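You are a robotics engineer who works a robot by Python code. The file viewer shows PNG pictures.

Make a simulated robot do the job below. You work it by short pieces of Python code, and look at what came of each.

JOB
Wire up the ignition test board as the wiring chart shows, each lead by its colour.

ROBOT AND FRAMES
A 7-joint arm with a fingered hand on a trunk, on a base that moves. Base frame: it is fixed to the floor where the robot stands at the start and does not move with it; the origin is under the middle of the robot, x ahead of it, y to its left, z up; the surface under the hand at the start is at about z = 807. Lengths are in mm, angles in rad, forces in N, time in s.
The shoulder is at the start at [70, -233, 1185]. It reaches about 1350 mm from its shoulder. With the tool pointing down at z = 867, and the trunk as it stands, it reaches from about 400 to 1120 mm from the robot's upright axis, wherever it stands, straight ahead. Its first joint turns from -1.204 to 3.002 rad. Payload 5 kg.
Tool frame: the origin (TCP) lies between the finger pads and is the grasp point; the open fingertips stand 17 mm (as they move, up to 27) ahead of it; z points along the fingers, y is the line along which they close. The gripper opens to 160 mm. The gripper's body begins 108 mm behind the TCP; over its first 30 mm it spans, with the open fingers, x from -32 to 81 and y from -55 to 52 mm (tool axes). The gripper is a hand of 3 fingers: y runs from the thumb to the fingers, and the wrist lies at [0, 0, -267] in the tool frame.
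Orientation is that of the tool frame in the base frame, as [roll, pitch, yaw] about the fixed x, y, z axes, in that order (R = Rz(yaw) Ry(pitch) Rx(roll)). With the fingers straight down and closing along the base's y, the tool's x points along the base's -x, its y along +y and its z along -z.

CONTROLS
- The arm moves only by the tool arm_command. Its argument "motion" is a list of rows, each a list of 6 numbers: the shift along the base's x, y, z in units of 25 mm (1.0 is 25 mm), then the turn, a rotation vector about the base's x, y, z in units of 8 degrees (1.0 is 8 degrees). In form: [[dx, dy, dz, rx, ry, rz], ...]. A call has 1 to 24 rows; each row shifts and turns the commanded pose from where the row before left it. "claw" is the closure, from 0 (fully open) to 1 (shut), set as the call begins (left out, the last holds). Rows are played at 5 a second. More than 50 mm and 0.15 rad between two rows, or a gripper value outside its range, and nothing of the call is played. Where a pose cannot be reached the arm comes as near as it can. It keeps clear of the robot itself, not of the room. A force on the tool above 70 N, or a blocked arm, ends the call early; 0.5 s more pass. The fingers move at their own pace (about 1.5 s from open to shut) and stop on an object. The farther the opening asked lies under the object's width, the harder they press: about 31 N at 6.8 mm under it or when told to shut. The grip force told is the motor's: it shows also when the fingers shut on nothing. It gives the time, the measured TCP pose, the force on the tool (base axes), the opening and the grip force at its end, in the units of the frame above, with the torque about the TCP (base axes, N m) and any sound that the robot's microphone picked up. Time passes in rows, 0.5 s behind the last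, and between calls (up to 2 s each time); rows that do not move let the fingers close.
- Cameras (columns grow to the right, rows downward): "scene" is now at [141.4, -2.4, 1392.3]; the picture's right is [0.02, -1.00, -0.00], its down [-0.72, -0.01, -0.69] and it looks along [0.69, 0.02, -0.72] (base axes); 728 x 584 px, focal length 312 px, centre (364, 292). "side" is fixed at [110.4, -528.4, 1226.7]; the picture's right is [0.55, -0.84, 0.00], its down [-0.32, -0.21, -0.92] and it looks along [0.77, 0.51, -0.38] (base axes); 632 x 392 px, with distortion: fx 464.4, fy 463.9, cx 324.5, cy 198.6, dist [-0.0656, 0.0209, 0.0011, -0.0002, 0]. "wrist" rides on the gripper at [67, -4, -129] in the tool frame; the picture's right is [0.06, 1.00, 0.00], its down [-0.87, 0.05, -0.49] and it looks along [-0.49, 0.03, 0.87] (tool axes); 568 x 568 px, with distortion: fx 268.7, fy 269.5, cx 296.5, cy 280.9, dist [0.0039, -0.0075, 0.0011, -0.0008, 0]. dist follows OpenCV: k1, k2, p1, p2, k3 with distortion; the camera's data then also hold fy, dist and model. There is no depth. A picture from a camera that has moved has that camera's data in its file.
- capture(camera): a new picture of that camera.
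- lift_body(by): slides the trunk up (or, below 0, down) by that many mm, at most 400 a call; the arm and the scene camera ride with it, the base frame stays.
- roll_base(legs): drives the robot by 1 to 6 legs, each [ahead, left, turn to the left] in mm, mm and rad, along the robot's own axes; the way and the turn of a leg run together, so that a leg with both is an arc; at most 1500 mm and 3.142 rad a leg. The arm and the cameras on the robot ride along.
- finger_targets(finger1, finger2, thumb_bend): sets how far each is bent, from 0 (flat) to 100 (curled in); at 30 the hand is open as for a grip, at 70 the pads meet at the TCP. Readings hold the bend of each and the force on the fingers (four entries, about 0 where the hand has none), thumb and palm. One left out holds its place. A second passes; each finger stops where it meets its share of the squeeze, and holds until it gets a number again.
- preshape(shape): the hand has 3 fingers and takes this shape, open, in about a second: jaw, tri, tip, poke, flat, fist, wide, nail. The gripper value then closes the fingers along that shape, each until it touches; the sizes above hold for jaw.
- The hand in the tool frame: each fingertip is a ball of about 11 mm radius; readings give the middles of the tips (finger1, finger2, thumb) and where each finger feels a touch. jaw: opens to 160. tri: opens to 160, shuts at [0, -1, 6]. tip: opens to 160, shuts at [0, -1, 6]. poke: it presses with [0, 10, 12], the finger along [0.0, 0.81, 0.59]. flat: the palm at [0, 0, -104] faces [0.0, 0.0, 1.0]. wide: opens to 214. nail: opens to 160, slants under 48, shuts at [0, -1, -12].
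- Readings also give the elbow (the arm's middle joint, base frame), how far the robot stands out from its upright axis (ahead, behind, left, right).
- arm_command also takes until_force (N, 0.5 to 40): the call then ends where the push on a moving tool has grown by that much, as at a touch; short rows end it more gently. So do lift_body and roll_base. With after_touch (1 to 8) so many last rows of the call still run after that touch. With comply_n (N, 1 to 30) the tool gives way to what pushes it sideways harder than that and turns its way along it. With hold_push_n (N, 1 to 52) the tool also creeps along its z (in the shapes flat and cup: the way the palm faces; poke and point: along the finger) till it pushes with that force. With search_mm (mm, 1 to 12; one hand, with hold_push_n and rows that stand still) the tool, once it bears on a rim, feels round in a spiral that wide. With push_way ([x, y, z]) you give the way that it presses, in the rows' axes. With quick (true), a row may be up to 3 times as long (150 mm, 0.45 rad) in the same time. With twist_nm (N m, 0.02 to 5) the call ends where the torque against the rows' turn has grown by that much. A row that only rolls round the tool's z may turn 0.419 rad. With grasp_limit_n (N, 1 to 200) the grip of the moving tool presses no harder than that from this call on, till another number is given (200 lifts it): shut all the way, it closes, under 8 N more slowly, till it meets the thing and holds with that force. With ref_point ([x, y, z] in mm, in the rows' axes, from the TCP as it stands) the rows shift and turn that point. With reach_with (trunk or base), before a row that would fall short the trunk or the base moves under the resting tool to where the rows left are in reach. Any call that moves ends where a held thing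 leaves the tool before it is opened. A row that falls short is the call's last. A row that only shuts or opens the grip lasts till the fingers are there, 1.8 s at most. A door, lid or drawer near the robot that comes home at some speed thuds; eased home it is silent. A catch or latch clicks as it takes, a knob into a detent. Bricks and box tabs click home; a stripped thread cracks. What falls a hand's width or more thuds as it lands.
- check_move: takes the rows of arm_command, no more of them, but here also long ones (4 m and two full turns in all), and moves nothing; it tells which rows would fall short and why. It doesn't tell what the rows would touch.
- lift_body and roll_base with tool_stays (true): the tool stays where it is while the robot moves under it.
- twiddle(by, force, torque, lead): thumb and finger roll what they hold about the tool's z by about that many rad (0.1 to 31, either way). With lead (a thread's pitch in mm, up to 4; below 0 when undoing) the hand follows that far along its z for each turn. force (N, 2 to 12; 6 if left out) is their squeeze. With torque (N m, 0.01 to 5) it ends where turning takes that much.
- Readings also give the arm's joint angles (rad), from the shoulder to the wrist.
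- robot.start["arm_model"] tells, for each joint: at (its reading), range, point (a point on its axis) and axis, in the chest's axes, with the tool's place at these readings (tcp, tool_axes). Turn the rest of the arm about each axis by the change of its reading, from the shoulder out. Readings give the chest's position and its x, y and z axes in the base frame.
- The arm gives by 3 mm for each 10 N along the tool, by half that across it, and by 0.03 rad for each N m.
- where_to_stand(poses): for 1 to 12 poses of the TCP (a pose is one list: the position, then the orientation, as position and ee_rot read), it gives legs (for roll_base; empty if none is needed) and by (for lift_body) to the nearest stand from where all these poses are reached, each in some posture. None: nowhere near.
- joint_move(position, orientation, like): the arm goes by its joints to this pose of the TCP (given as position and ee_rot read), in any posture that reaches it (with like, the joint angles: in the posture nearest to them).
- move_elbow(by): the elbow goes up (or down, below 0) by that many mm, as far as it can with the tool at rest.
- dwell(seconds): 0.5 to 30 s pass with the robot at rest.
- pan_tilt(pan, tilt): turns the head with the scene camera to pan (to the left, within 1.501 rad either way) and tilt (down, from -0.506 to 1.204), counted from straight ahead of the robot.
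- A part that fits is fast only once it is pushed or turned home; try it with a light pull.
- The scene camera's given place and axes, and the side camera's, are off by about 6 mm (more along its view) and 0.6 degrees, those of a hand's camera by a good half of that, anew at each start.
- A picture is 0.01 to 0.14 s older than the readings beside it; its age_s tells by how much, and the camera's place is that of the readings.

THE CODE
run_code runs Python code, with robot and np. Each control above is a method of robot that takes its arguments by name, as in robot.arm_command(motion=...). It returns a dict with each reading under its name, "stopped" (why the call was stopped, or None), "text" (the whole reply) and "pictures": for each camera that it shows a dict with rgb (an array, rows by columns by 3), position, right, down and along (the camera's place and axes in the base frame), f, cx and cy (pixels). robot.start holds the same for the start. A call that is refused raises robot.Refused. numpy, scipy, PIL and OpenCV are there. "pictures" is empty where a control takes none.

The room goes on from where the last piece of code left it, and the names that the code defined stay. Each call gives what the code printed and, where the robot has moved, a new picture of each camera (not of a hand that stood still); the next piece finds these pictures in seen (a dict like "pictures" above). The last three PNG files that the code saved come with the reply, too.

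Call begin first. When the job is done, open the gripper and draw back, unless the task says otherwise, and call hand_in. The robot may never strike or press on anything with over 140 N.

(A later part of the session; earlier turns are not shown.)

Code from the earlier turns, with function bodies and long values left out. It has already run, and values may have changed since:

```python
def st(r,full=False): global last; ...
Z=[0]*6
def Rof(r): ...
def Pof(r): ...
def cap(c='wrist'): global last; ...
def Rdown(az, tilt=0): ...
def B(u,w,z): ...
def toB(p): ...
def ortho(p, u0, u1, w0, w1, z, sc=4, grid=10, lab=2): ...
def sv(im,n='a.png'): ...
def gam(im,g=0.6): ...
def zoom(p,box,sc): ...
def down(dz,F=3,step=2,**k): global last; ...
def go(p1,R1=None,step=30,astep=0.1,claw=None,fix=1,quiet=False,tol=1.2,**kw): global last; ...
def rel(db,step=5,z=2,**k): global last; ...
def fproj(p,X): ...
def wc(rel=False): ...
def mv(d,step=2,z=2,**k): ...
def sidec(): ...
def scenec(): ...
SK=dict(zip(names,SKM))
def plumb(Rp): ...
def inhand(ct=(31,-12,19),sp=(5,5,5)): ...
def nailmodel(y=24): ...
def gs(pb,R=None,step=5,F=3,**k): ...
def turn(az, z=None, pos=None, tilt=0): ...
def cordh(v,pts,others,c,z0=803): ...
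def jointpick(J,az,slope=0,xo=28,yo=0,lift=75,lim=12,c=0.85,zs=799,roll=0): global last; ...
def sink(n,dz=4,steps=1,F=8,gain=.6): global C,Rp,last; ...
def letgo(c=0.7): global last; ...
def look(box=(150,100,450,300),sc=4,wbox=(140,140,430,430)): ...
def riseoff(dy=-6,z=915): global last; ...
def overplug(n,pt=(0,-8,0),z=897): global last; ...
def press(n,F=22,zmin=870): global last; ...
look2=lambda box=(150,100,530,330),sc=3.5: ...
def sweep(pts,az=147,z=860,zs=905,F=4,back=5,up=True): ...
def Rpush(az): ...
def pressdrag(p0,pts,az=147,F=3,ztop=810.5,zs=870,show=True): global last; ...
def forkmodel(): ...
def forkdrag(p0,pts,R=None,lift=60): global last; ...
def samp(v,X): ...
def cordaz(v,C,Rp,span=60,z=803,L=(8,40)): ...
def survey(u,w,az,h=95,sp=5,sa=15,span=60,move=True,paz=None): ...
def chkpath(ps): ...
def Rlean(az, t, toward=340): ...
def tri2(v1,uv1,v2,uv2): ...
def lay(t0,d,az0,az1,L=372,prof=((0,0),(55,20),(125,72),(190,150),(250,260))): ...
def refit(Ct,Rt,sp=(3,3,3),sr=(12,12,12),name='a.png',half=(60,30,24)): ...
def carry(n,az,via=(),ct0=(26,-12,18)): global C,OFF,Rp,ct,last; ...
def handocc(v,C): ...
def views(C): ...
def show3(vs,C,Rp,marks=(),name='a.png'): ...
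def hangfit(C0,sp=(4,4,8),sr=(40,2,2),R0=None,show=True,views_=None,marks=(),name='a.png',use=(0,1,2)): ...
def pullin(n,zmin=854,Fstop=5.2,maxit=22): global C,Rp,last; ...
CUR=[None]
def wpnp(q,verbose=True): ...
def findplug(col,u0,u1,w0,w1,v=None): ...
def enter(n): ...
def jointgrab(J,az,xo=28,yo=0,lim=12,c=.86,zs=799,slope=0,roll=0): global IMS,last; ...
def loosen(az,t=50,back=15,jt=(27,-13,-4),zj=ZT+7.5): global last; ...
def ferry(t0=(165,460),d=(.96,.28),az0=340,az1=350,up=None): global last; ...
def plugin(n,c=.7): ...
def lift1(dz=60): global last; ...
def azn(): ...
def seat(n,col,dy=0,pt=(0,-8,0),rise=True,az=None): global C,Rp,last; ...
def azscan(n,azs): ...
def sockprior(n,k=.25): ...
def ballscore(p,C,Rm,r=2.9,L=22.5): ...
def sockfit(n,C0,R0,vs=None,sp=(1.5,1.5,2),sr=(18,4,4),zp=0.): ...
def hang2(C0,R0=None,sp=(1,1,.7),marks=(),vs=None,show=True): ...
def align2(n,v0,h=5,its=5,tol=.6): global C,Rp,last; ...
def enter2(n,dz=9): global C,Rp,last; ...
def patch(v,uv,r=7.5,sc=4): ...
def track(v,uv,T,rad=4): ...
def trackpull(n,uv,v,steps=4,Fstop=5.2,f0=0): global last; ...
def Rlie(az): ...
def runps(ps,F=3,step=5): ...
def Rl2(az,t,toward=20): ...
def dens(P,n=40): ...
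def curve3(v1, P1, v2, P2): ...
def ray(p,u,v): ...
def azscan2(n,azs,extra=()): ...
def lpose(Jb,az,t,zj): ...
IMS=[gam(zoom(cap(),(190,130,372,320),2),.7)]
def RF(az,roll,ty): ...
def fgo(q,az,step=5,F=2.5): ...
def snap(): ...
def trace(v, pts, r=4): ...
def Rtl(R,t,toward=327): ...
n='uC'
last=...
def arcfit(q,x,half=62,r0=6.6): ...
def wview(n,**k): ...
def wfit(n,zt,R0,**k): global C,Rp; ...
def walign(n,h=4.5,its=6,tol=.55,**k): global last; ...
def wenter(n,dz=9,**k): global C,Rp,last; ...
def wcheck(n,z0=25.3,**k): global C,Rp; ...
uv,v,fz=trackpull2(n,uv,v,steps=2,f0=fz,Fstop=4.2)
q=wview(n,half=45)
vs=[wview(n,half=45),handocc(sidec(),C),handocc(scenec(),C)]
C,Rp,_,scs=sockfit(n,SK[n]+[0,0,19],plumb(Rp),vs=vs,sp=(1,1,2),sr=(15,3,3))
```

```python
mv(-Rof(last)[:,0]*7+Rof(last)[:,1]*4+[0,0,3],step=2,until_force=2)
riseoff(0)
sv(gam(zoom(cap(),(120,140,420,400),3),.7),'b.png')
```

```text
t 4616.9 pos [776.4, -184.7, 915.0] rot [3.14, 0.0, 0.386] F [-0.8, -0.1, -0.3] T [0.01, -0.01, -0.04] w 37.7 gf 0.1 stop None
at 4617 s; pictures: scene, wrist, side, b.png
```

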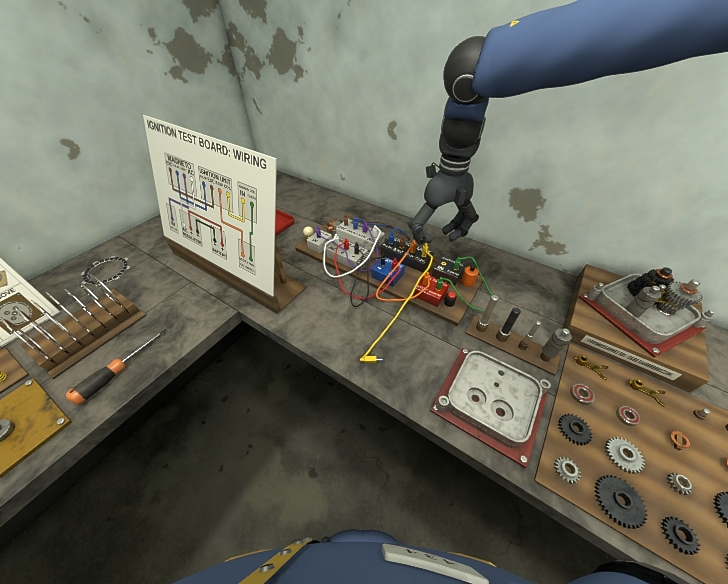

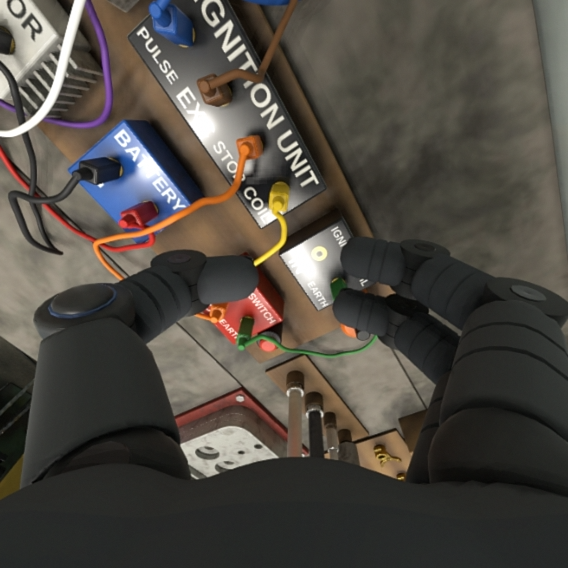

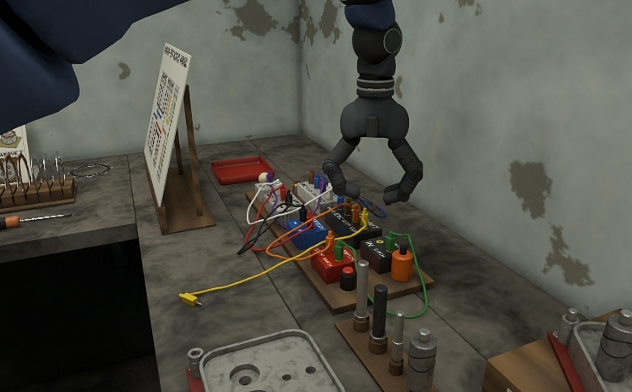

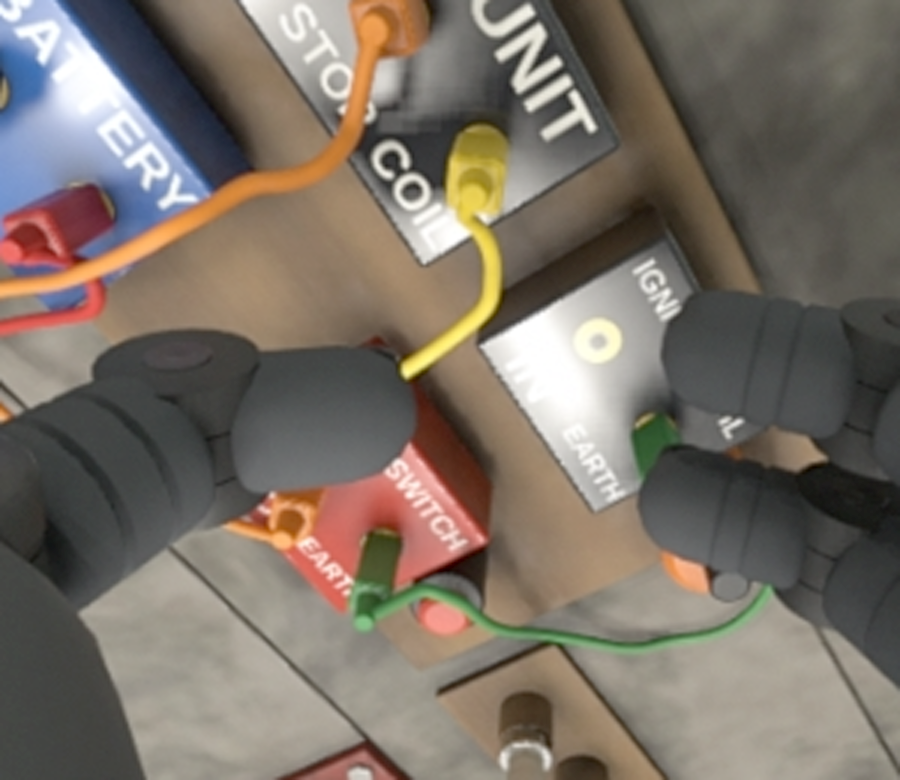

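```python
seat(n,'yellow',rise=False,az=383)
```

```text
no rings
before [297.46 756.85 867.44] [-0.    0.01 -1.  ] [4.45, 4.45]
no rings
off [0. 0. 0.]
err [0.61 0.01 0.  ]
  z 886.7 [0.5  0.03 0.3 ]  
  z 886.0 [-0.67  0.08  0.4 ]  
  z 882.7 [ 0.22 -0.03  2.  ]  
  z 883.0 [-0.13 -0.39  6.3 ]  
  z 880.7 [-0.18 -0.83  8.1 ]  
  z 878.8 [-0.28 -0.06  8.1 ]  
  z 876.0 [-0.11 -0.17  9.  ]  
  z 875.5 [ 0.27 -1.97 14.7 ]  
  z 875.5 [ 2.43 -1.22 16.  ]  
  z 875.1 [ 1.96 -1.39 19.8 ]  
  z 874.9 [-0.13 -3.14 26.  ]  
after [297.56 756.95 860.38] [-0.01 -0.02 -1.  ] [5.01, 5.01]
{'mL': 'purple', 'lIN': 'purple', 'r+': 'red', 'b+': 'red', 'r-': 'black', 'b-': 'black', 'rAC': 'white', 'mAC': 'white', 'mP': 'blue', 'uP': 'blue', 'uE': 'brown', 'mE': 'brown', 'cE': 'green', 'kE': 'green', 'uS': 'orange', 'kS': 'orange', 'uC': 'yellow'}
at 4641 s; pictures: scene, wrist, side, c.png
```

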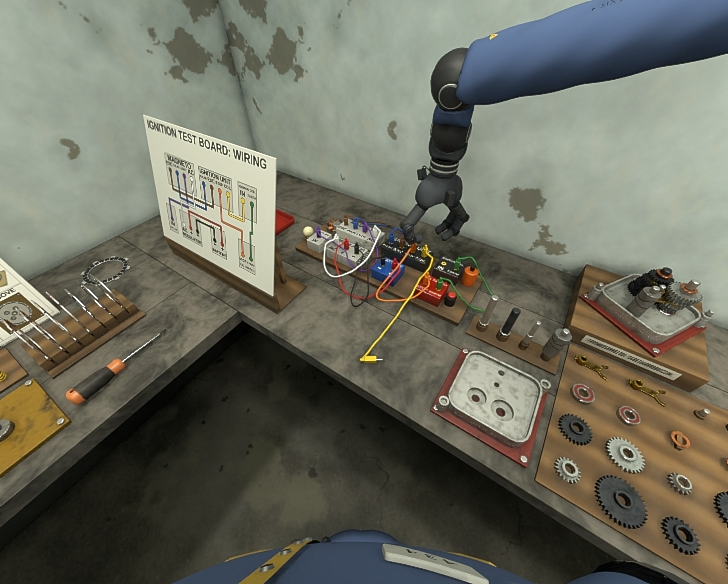

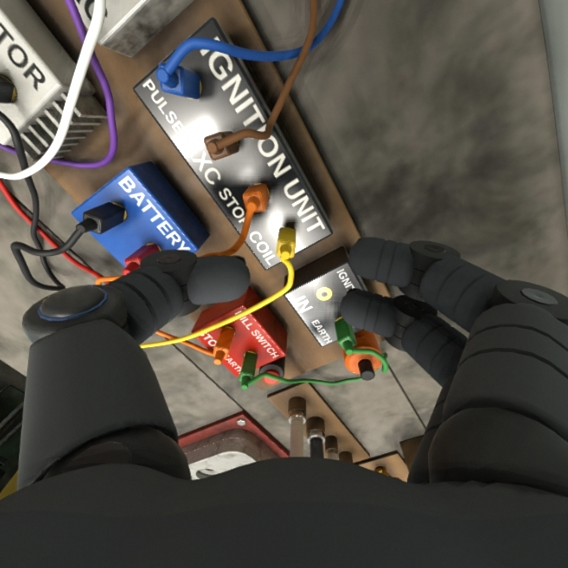

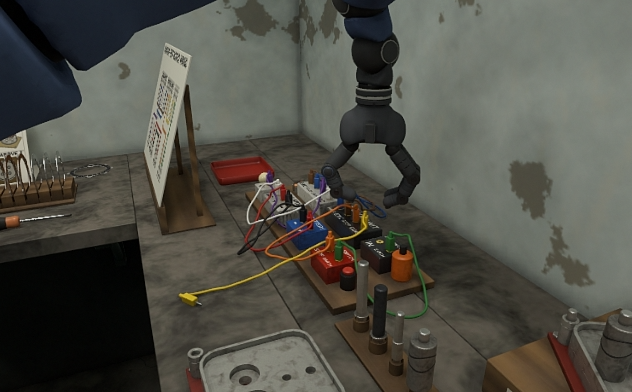

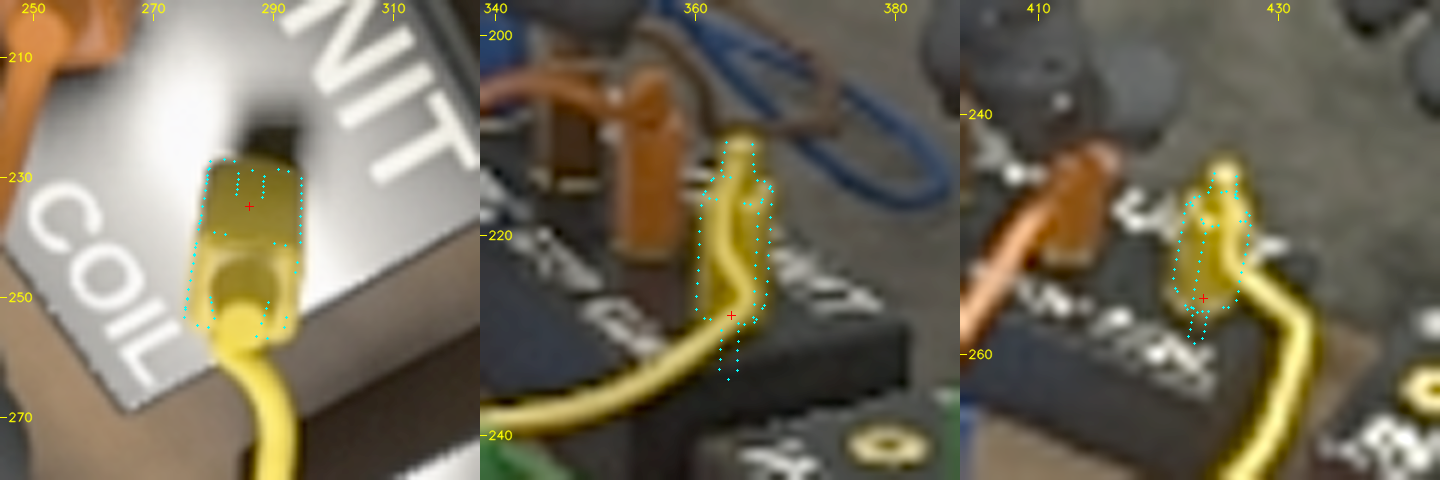

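```python
CUR[0]=None
gs(toB(Pof(last))+[0,0,65],step=8)
last=robot.arm_command(motion=[Z]*5,claw=.86)
ps=[((280,620,985),Rdown(320)),((260,520,960),Rdown(240)),((268,455,900),Rdown(152))]
print(runps(ps,step=10))
v=wc(True);sv(ortho(v,180,380,370,570,805,sc=4),'b.png')
```

```text
[3, 6, 10] every row is in reach

True
at 4667 s; pictures: scene, wrist, side, b.png
```

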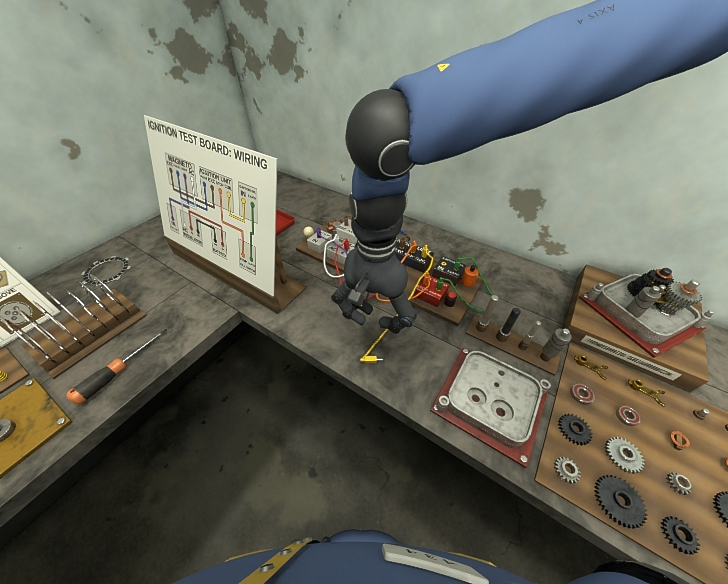

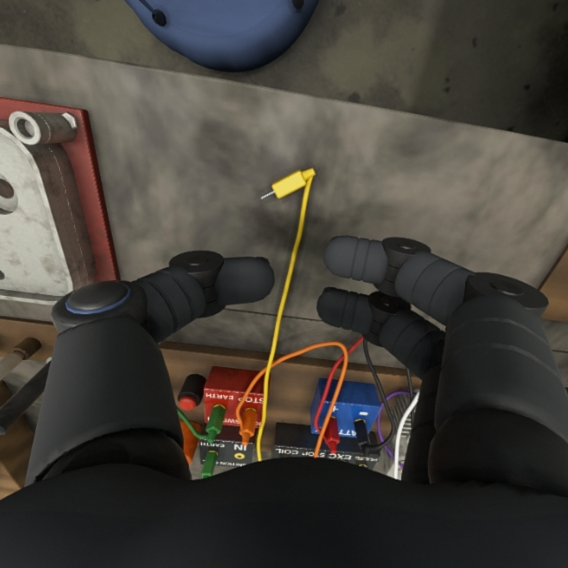

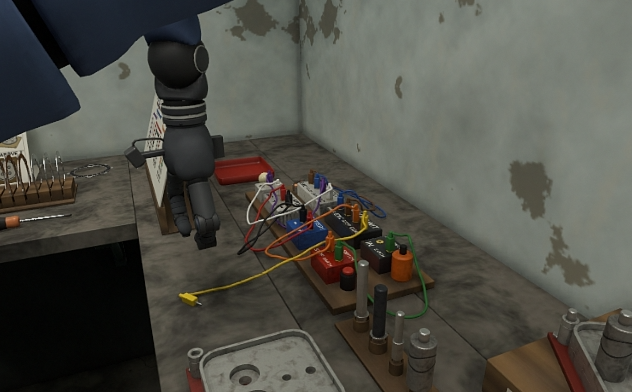

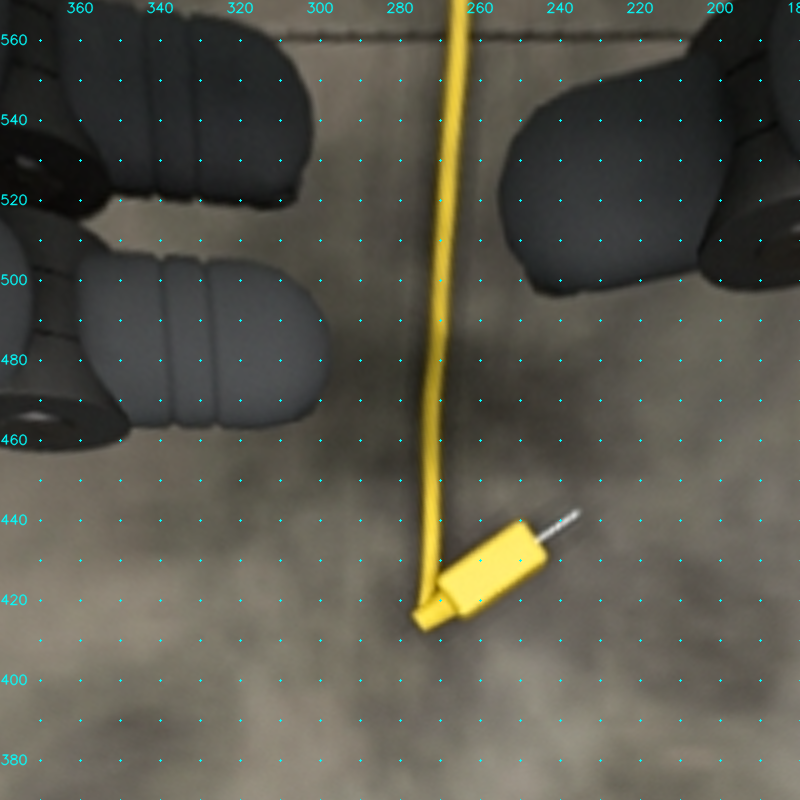

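```python
R=Rdown(147)
go(B(272,470,840),R,quiet=True,step=10,until_force=3);go(B(272,470,812),R,quiet=True,tol=1.,until_force=3)
down(20,2.5,1);rel((0,0,2));print(toB(Pof(last)))
i0=gam(zoom(cap(),(190,130,400,340),3),.7)
rel((0,-42,0),step=3,until_force=3);print(toB(Pof(last)),last['stopped'])
i1=gam(zoom(cap(),(190,130,400,340),3),.7)
rel((0,16,1),step=3);rel((0,0,12),step=3);rel((0,0,75),step=10)
sv(np.hstack([i0,i1]),'c.png')
v=wc(True);sv(ortho(v,180,380,360,520,805,sc=4),'b.png')
```

```text
t 4678.2 pos [543.4, -29.2, 797.8] rot [-3.137, 0.001, 2.567] F [0.3, -0.2, 0.5] T [0.0, 0.0, 0.0] w 22.7 gf 0.1 stop stopped in row 18: the force on the tool changed by as much as was asked; the commanded pose now lies on the row's line, as far along as the tool got
[272.87 471.01 801.3 ]
[272.89 431.4  802.1 ] None
at 4688 s; pictures: scene, wrist, side, c.png, b.png
```

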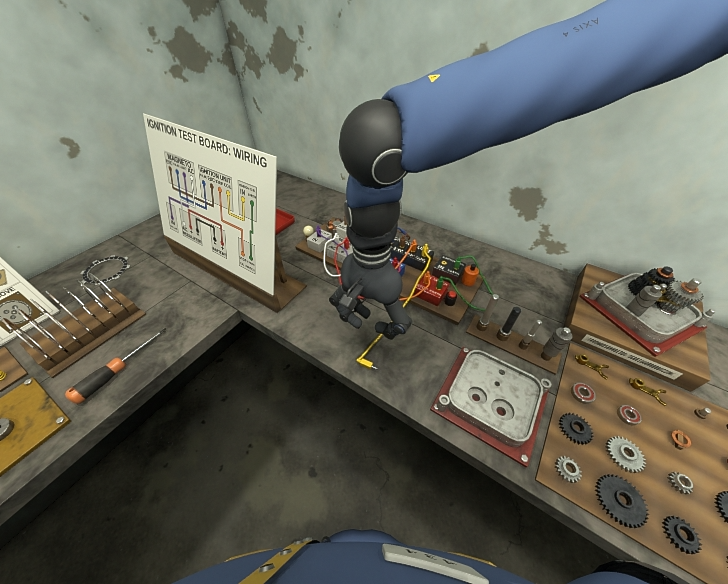

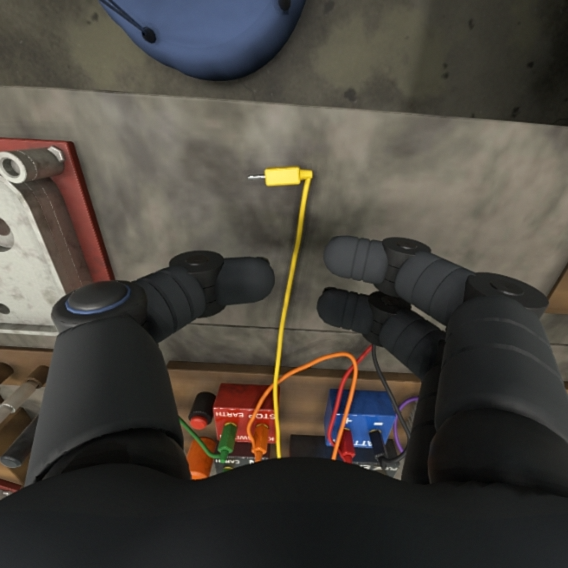

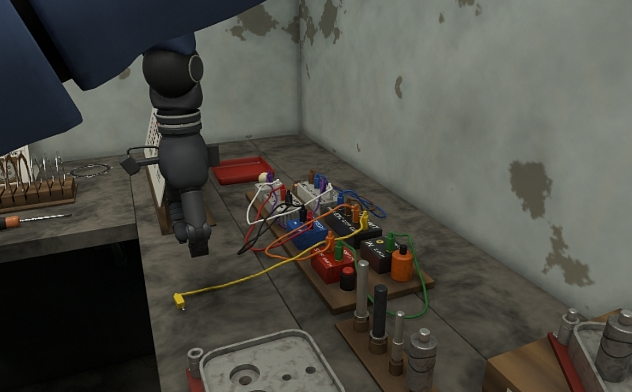

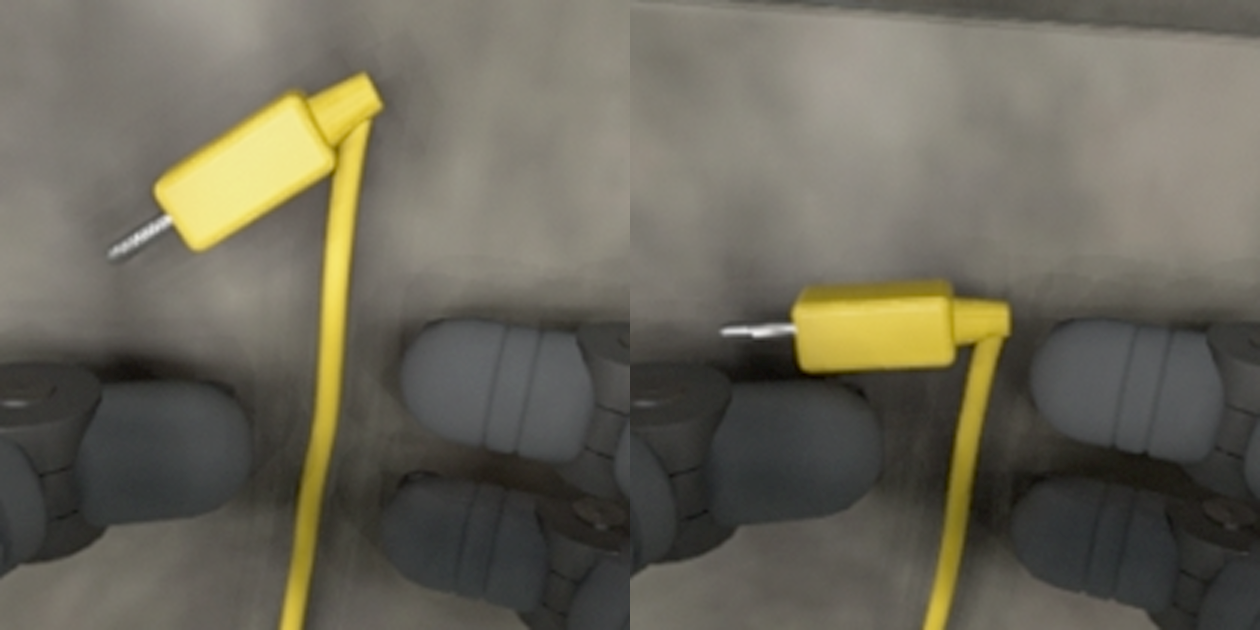

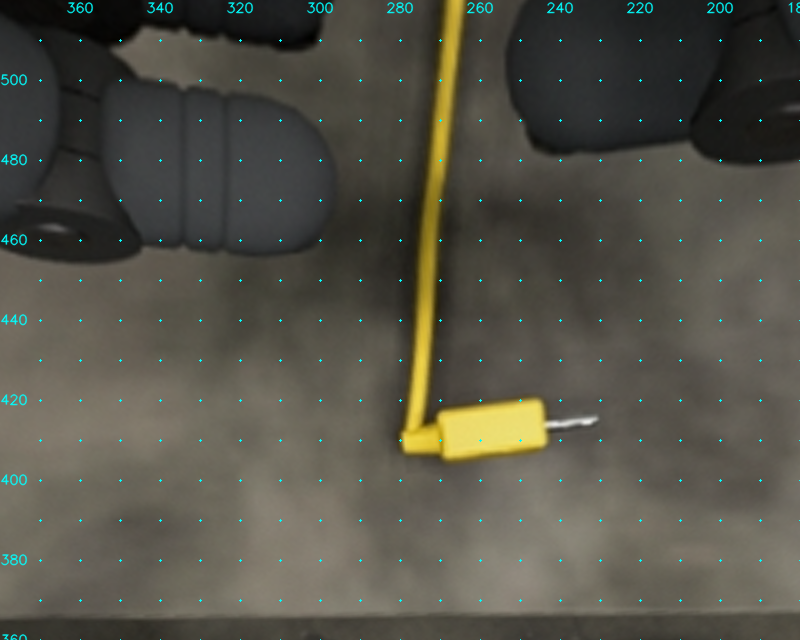

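```python
J,a=survey(257,412.5,244,sp=2,sa=6,move=False,paz=244,span=240)
v1=wc(True);v2=sidec()
P1=trace(v1,[fproj(v1,B(u,w,804)) for u,w in ((276.3,417),(275,427),(274,437),(273,447),(272.5,457),(272,467))],5)
P2=trace(v2,[(181,293),(187,291.5),(194,290.5),(202,289),(210,288),(220,287)],3)
X=curve3(v1,P1,v2,P2)
```

```text
C [257.   412.23 806.  ] az 244.5 pitch 1.0 roll 3.9 tip [230.73 415.69 805.51] [7.07, 7.07, 7.07]
J [279.31 409.29 806.41] cord az 135.1 score 178
[306.5 183.7] [181.4 294.5] [276.15 417.99 803.82] [0.9, 0.9]
[304.  196.8] [186.4 293. ] [274.91 426.75 805.43] [0.0, 0.0]
[301.9 209.3] [192.6 291.7] [274.03 436.55 805.9 ] [0.0, 0.0]
[300.3 221.3] [198.7 290.3] [273.42 446.29 806.44] [0.0, 0.0]
[298.8 232.8] [204.8 288.9] [272.93 456.03 807.01] [0.0, 0.0]
[297.  243.7] [210.7 287.5] [272.13 465.5  807.76] [0.1, 0.1]
at 4688 s; pictures: a.png
```

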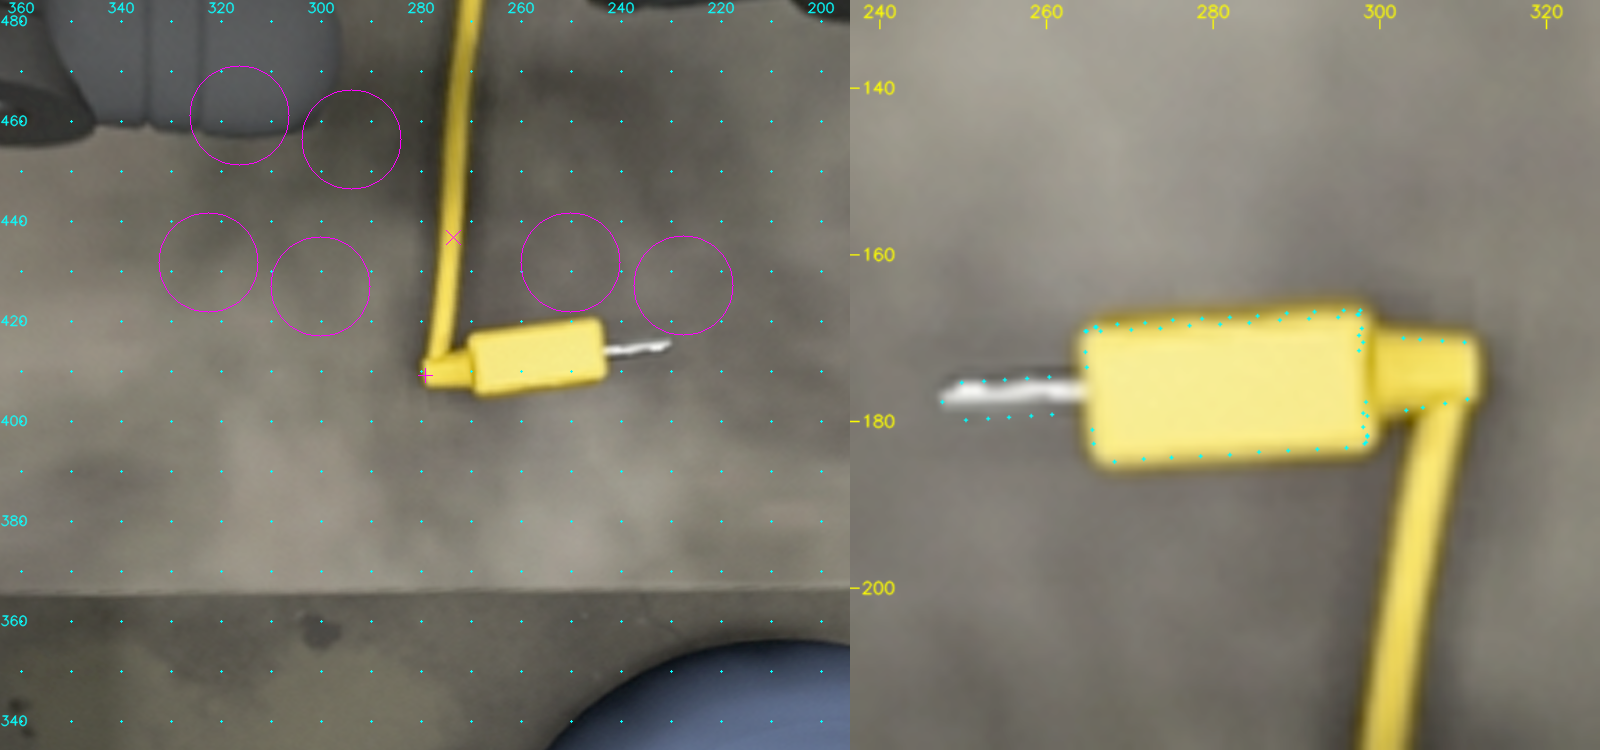

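```python
J=np.array([277.2,409.6,805.4]);a=142
z=jointgrab(J,a)
t=np.array(last['fingertips'])
if t[0][1]-t[2][1]>13:
    rel((0,6,8),step=3,until_force=3);rel((0,30,62),step=5,until_force=3);last=robot.arm_command(motion=[Z]*4,claw=1.0,grasp_limit_n=20);st(last)
    IMS.append(gam(zoom(cap(),(222,150,372,320),3),.7));sv(np.hstack(IMS[-3:]),'b.png')
```

```text
[(88.7, 'gearcase', 'th1'), (149.2, 'base', 'f2_1'), (160.6, 'standf', 'f1_1')]
t 4697.4 pos [516.3, -8.1, 798.5] rot [-3.141, 0.001, 2.477] F [0.8, 0.8, 1.0] T [0.06, -0.03, -0.01] w 22.5 gf 0.1 stop stopped in row 17: the force on the tool changed by as much as was asked; the commanded pose now lies on the row's line, as far along as the tool got
[0.8, 0.0, 0.0, 0.0, 2.2, 0.1] [[15.6, 6.2, -11.8], [-15.9, 4.6, -12.9], [0.3, -10.5, -11.8]]
t 4706.2 pos [547.6, -30.0, 866.3] rot [3.141, 0.002, 2.479] F [-0.6, -1.3, -0.5] T [-0.01, -0.03, -0.02] w 0.0 gf 20.2 stop None
at 4706 s; pictures: scene, wrist, side, b.png
```

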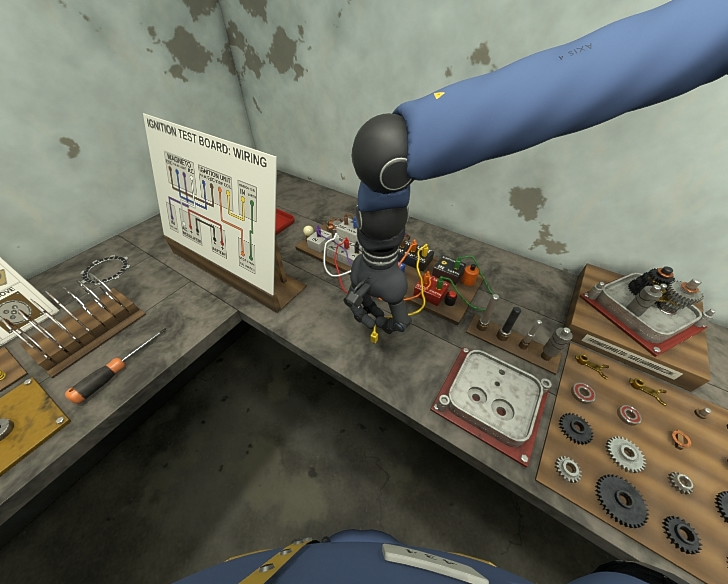

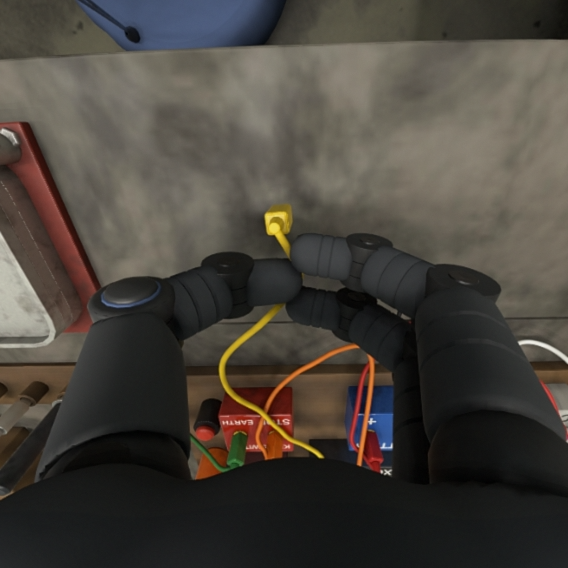

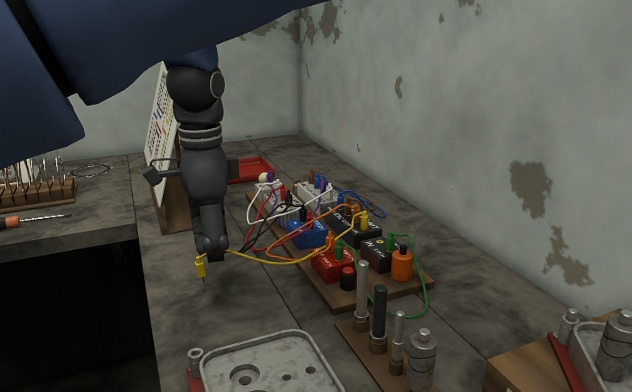

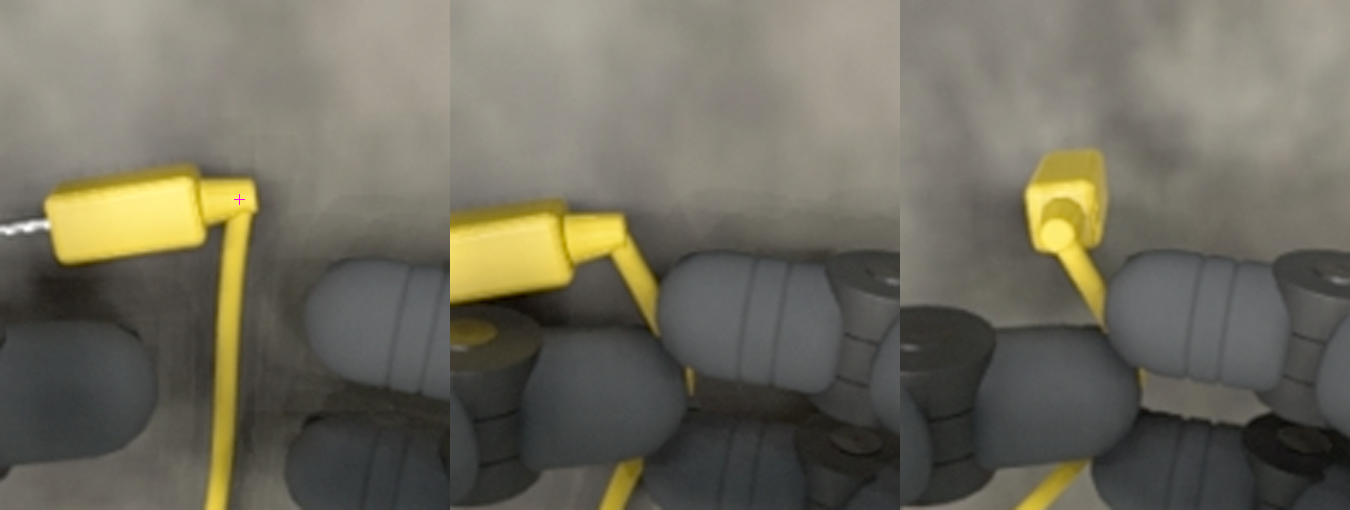

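```python
n='cIN';CUR[0]=n
ps=[((275,530,990),Rdown(165)),((272,640,1100),Rdown(195)),((270,760,1130),Rdown(220)),((262,860,1090),Rdown(235)),((255,872,1010),Rdown(235))]
if chkpath(ps):
    ims=[]
    for pb,R_ in ps:
        if not gs(pb,R_,step=5,F=2.5):break
        ims.append(zoom(cap('side'),(230,30,480,300),1.5))
    last=robot.dwell(seconds=1);st(last)
    sv(np.hstack(ims),'b.png')
```

```text
[2, 4, 5, 6, 7] every row is in reach

t 4741.3 pos [869.1, -262.0, 1009.2] rot [-3.133, -0.001, -2.181] F [0.3, 0.7, 0.3] T [-0.03, -0.01, -0.01] w 0.0 gf 20.1 stop None
at 4741 s; pictures: scene, wrist, side, b.png
```

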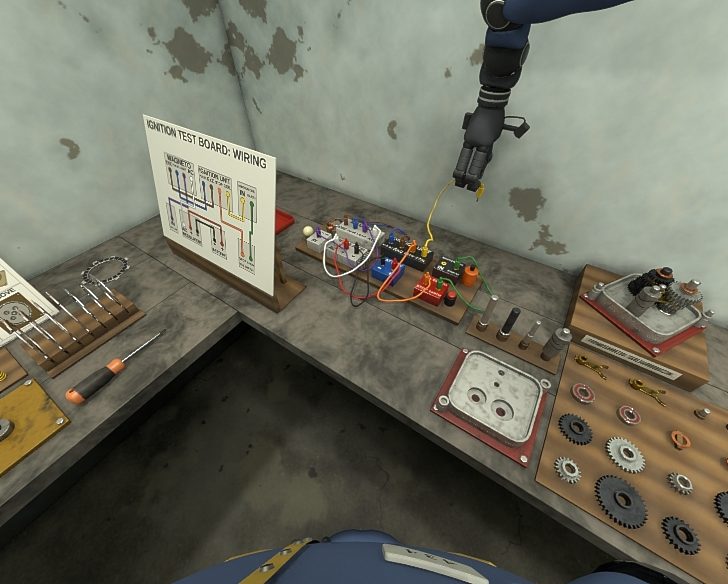

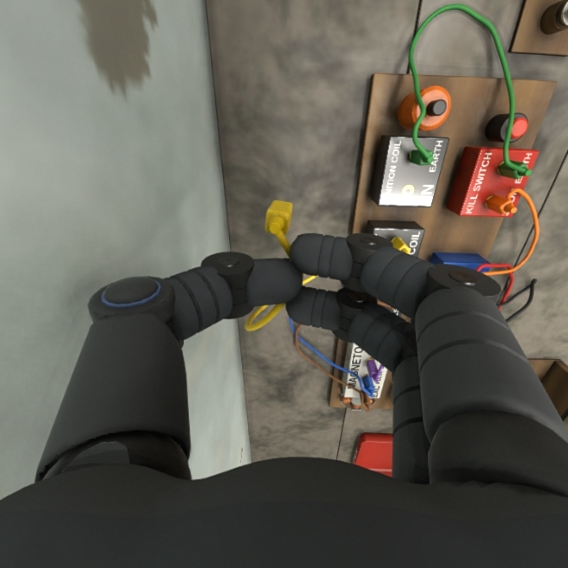

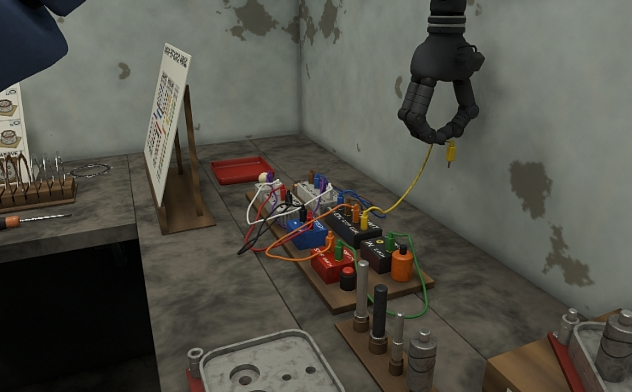

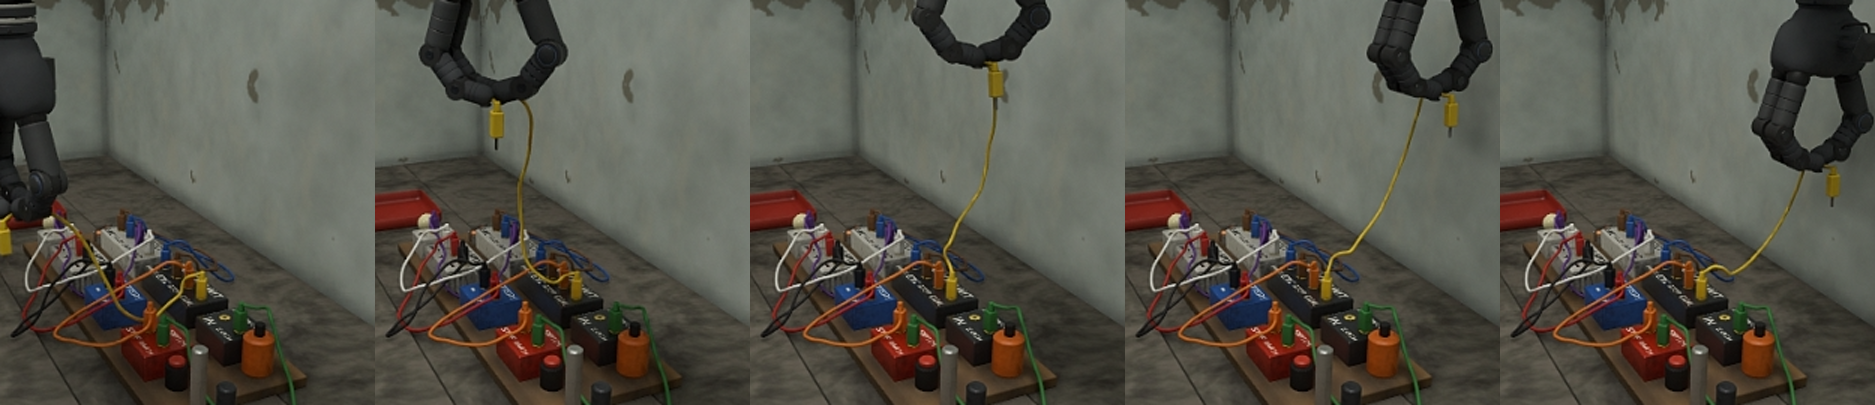

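```python
runps([((255,865,955),Rdown(238)),((258,825,950),Rdown(238))])
last=robot.dwell(seconds=2)
C,Rp=inhand((22,-12,13),sp=(3,3,3));ct=Rof(last).T@(C-Pof(last));print(ct)
look2((300,120,500,300),5)
```

```text
[1, 2] every row is in reach

no rings
C [232.66 837.83 936.  ] axis [-0.05  0.01 -1.  ] [3.74, 3.73] tool [ 26.3 -13.6  12.9]
in tool [ 26.31 -13.6   12.86]
[ 26.31 -13.6   12.86]
at 4754 s; pictures: scene, wrist, side, a.png, b.png
```

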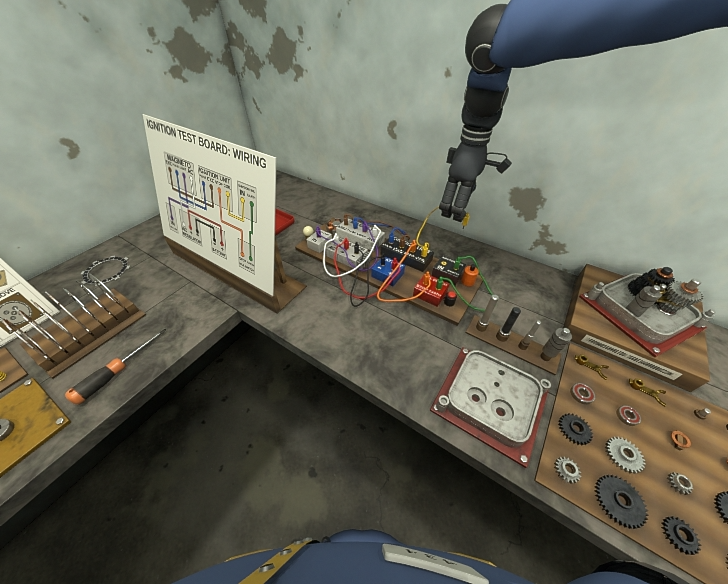

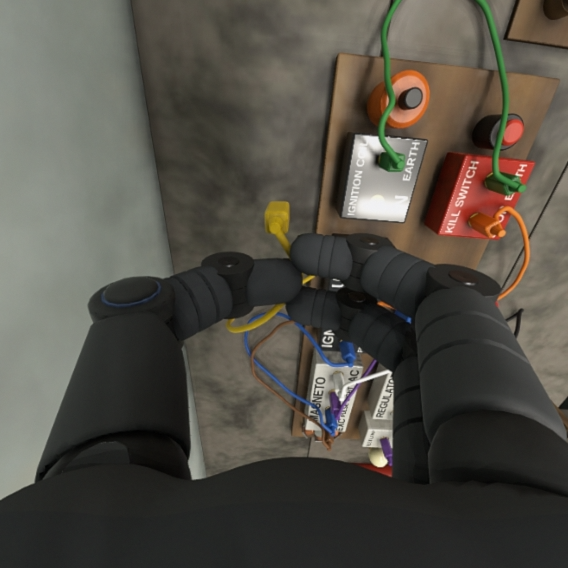

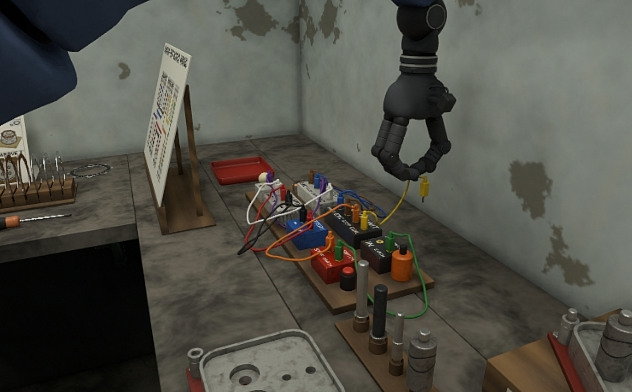

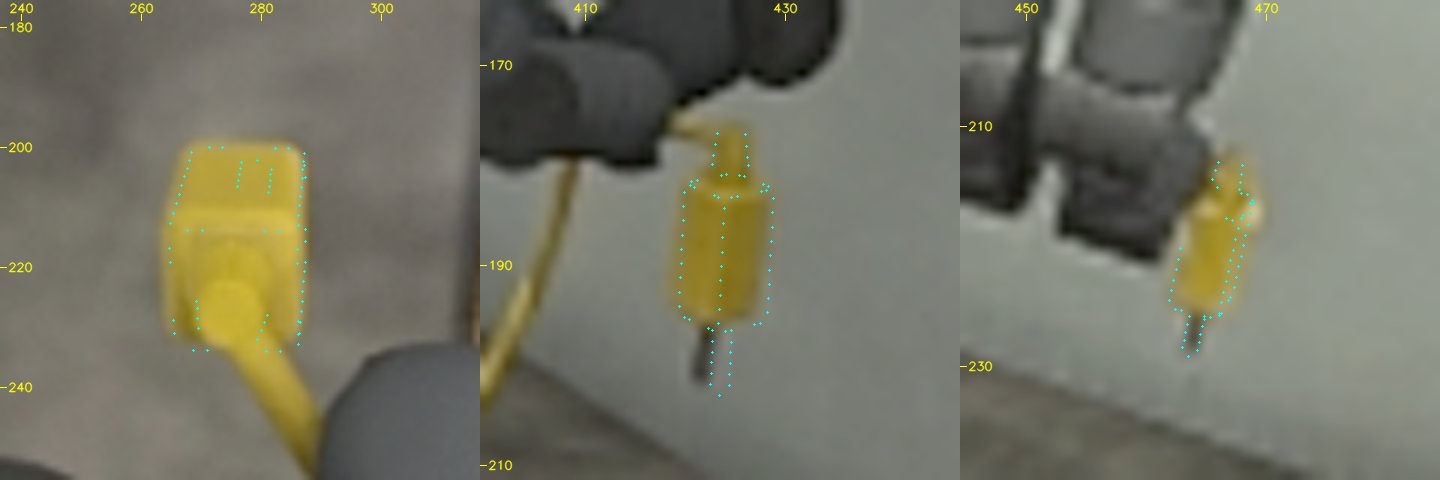

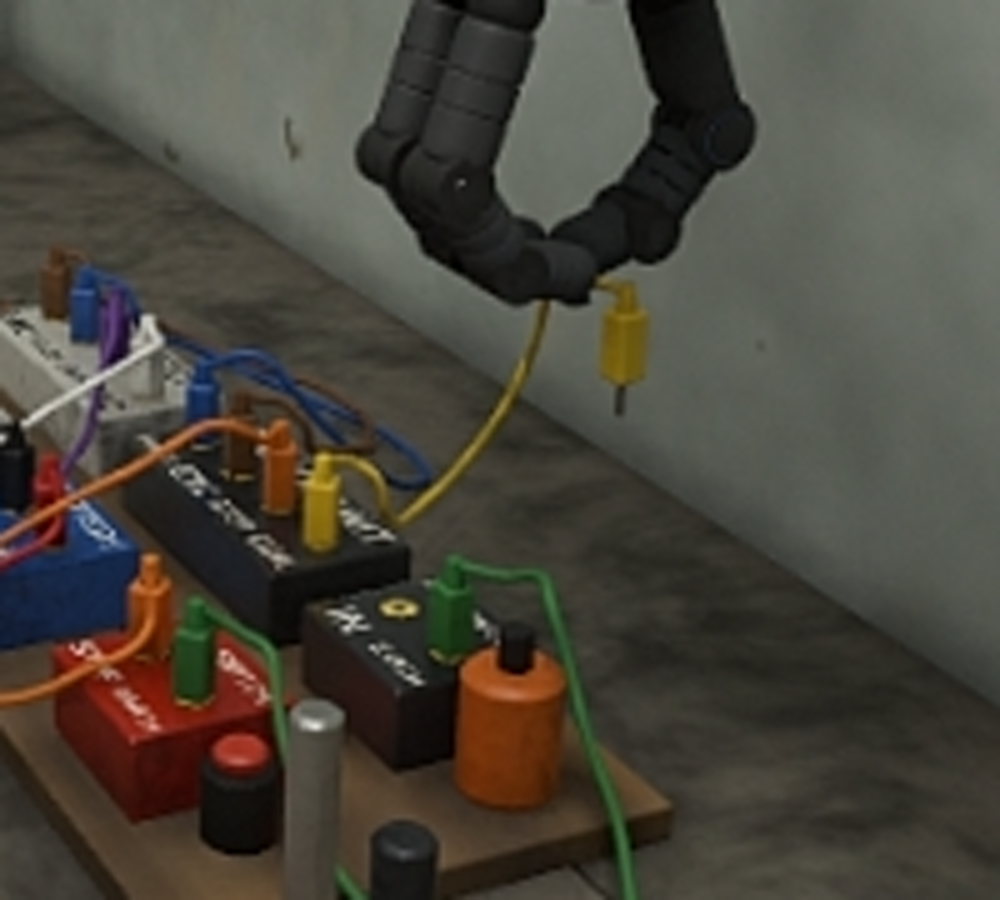

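```python
last=robot.dwell(seconds=2)
ok=carry(n,238,ct0=(25,-12,12.5))
look2((300,120,500,300),5)
```

```text
no rings
C [232.24 837.49 936.11] axis [-0. -0. -1.] [3.9, 3.9] tool [ 26.7 -13.3  12.8]
in tool [ 26.72 -13.25  12.76]
[(9.4, 'coilb', 'f1_0'), (9.9, 'unit', 'f2_0'), (13.9, 'plug_uC', 'f2_0')] [(-1.1, 'plug_kS', 'f1_1'), (13.6, 'coilb', 'th0')]
no rings
C [239.52 758.01 888.37] axis [-0.01 -0.03 -1.  ] [4.73, 4.7] tool [ 26.4 -13.8  12.7]
in tool [ 26.36 -13.81  12.68]
at 4768 s; pictures: scene, wrist, side, a.png, b.png
```

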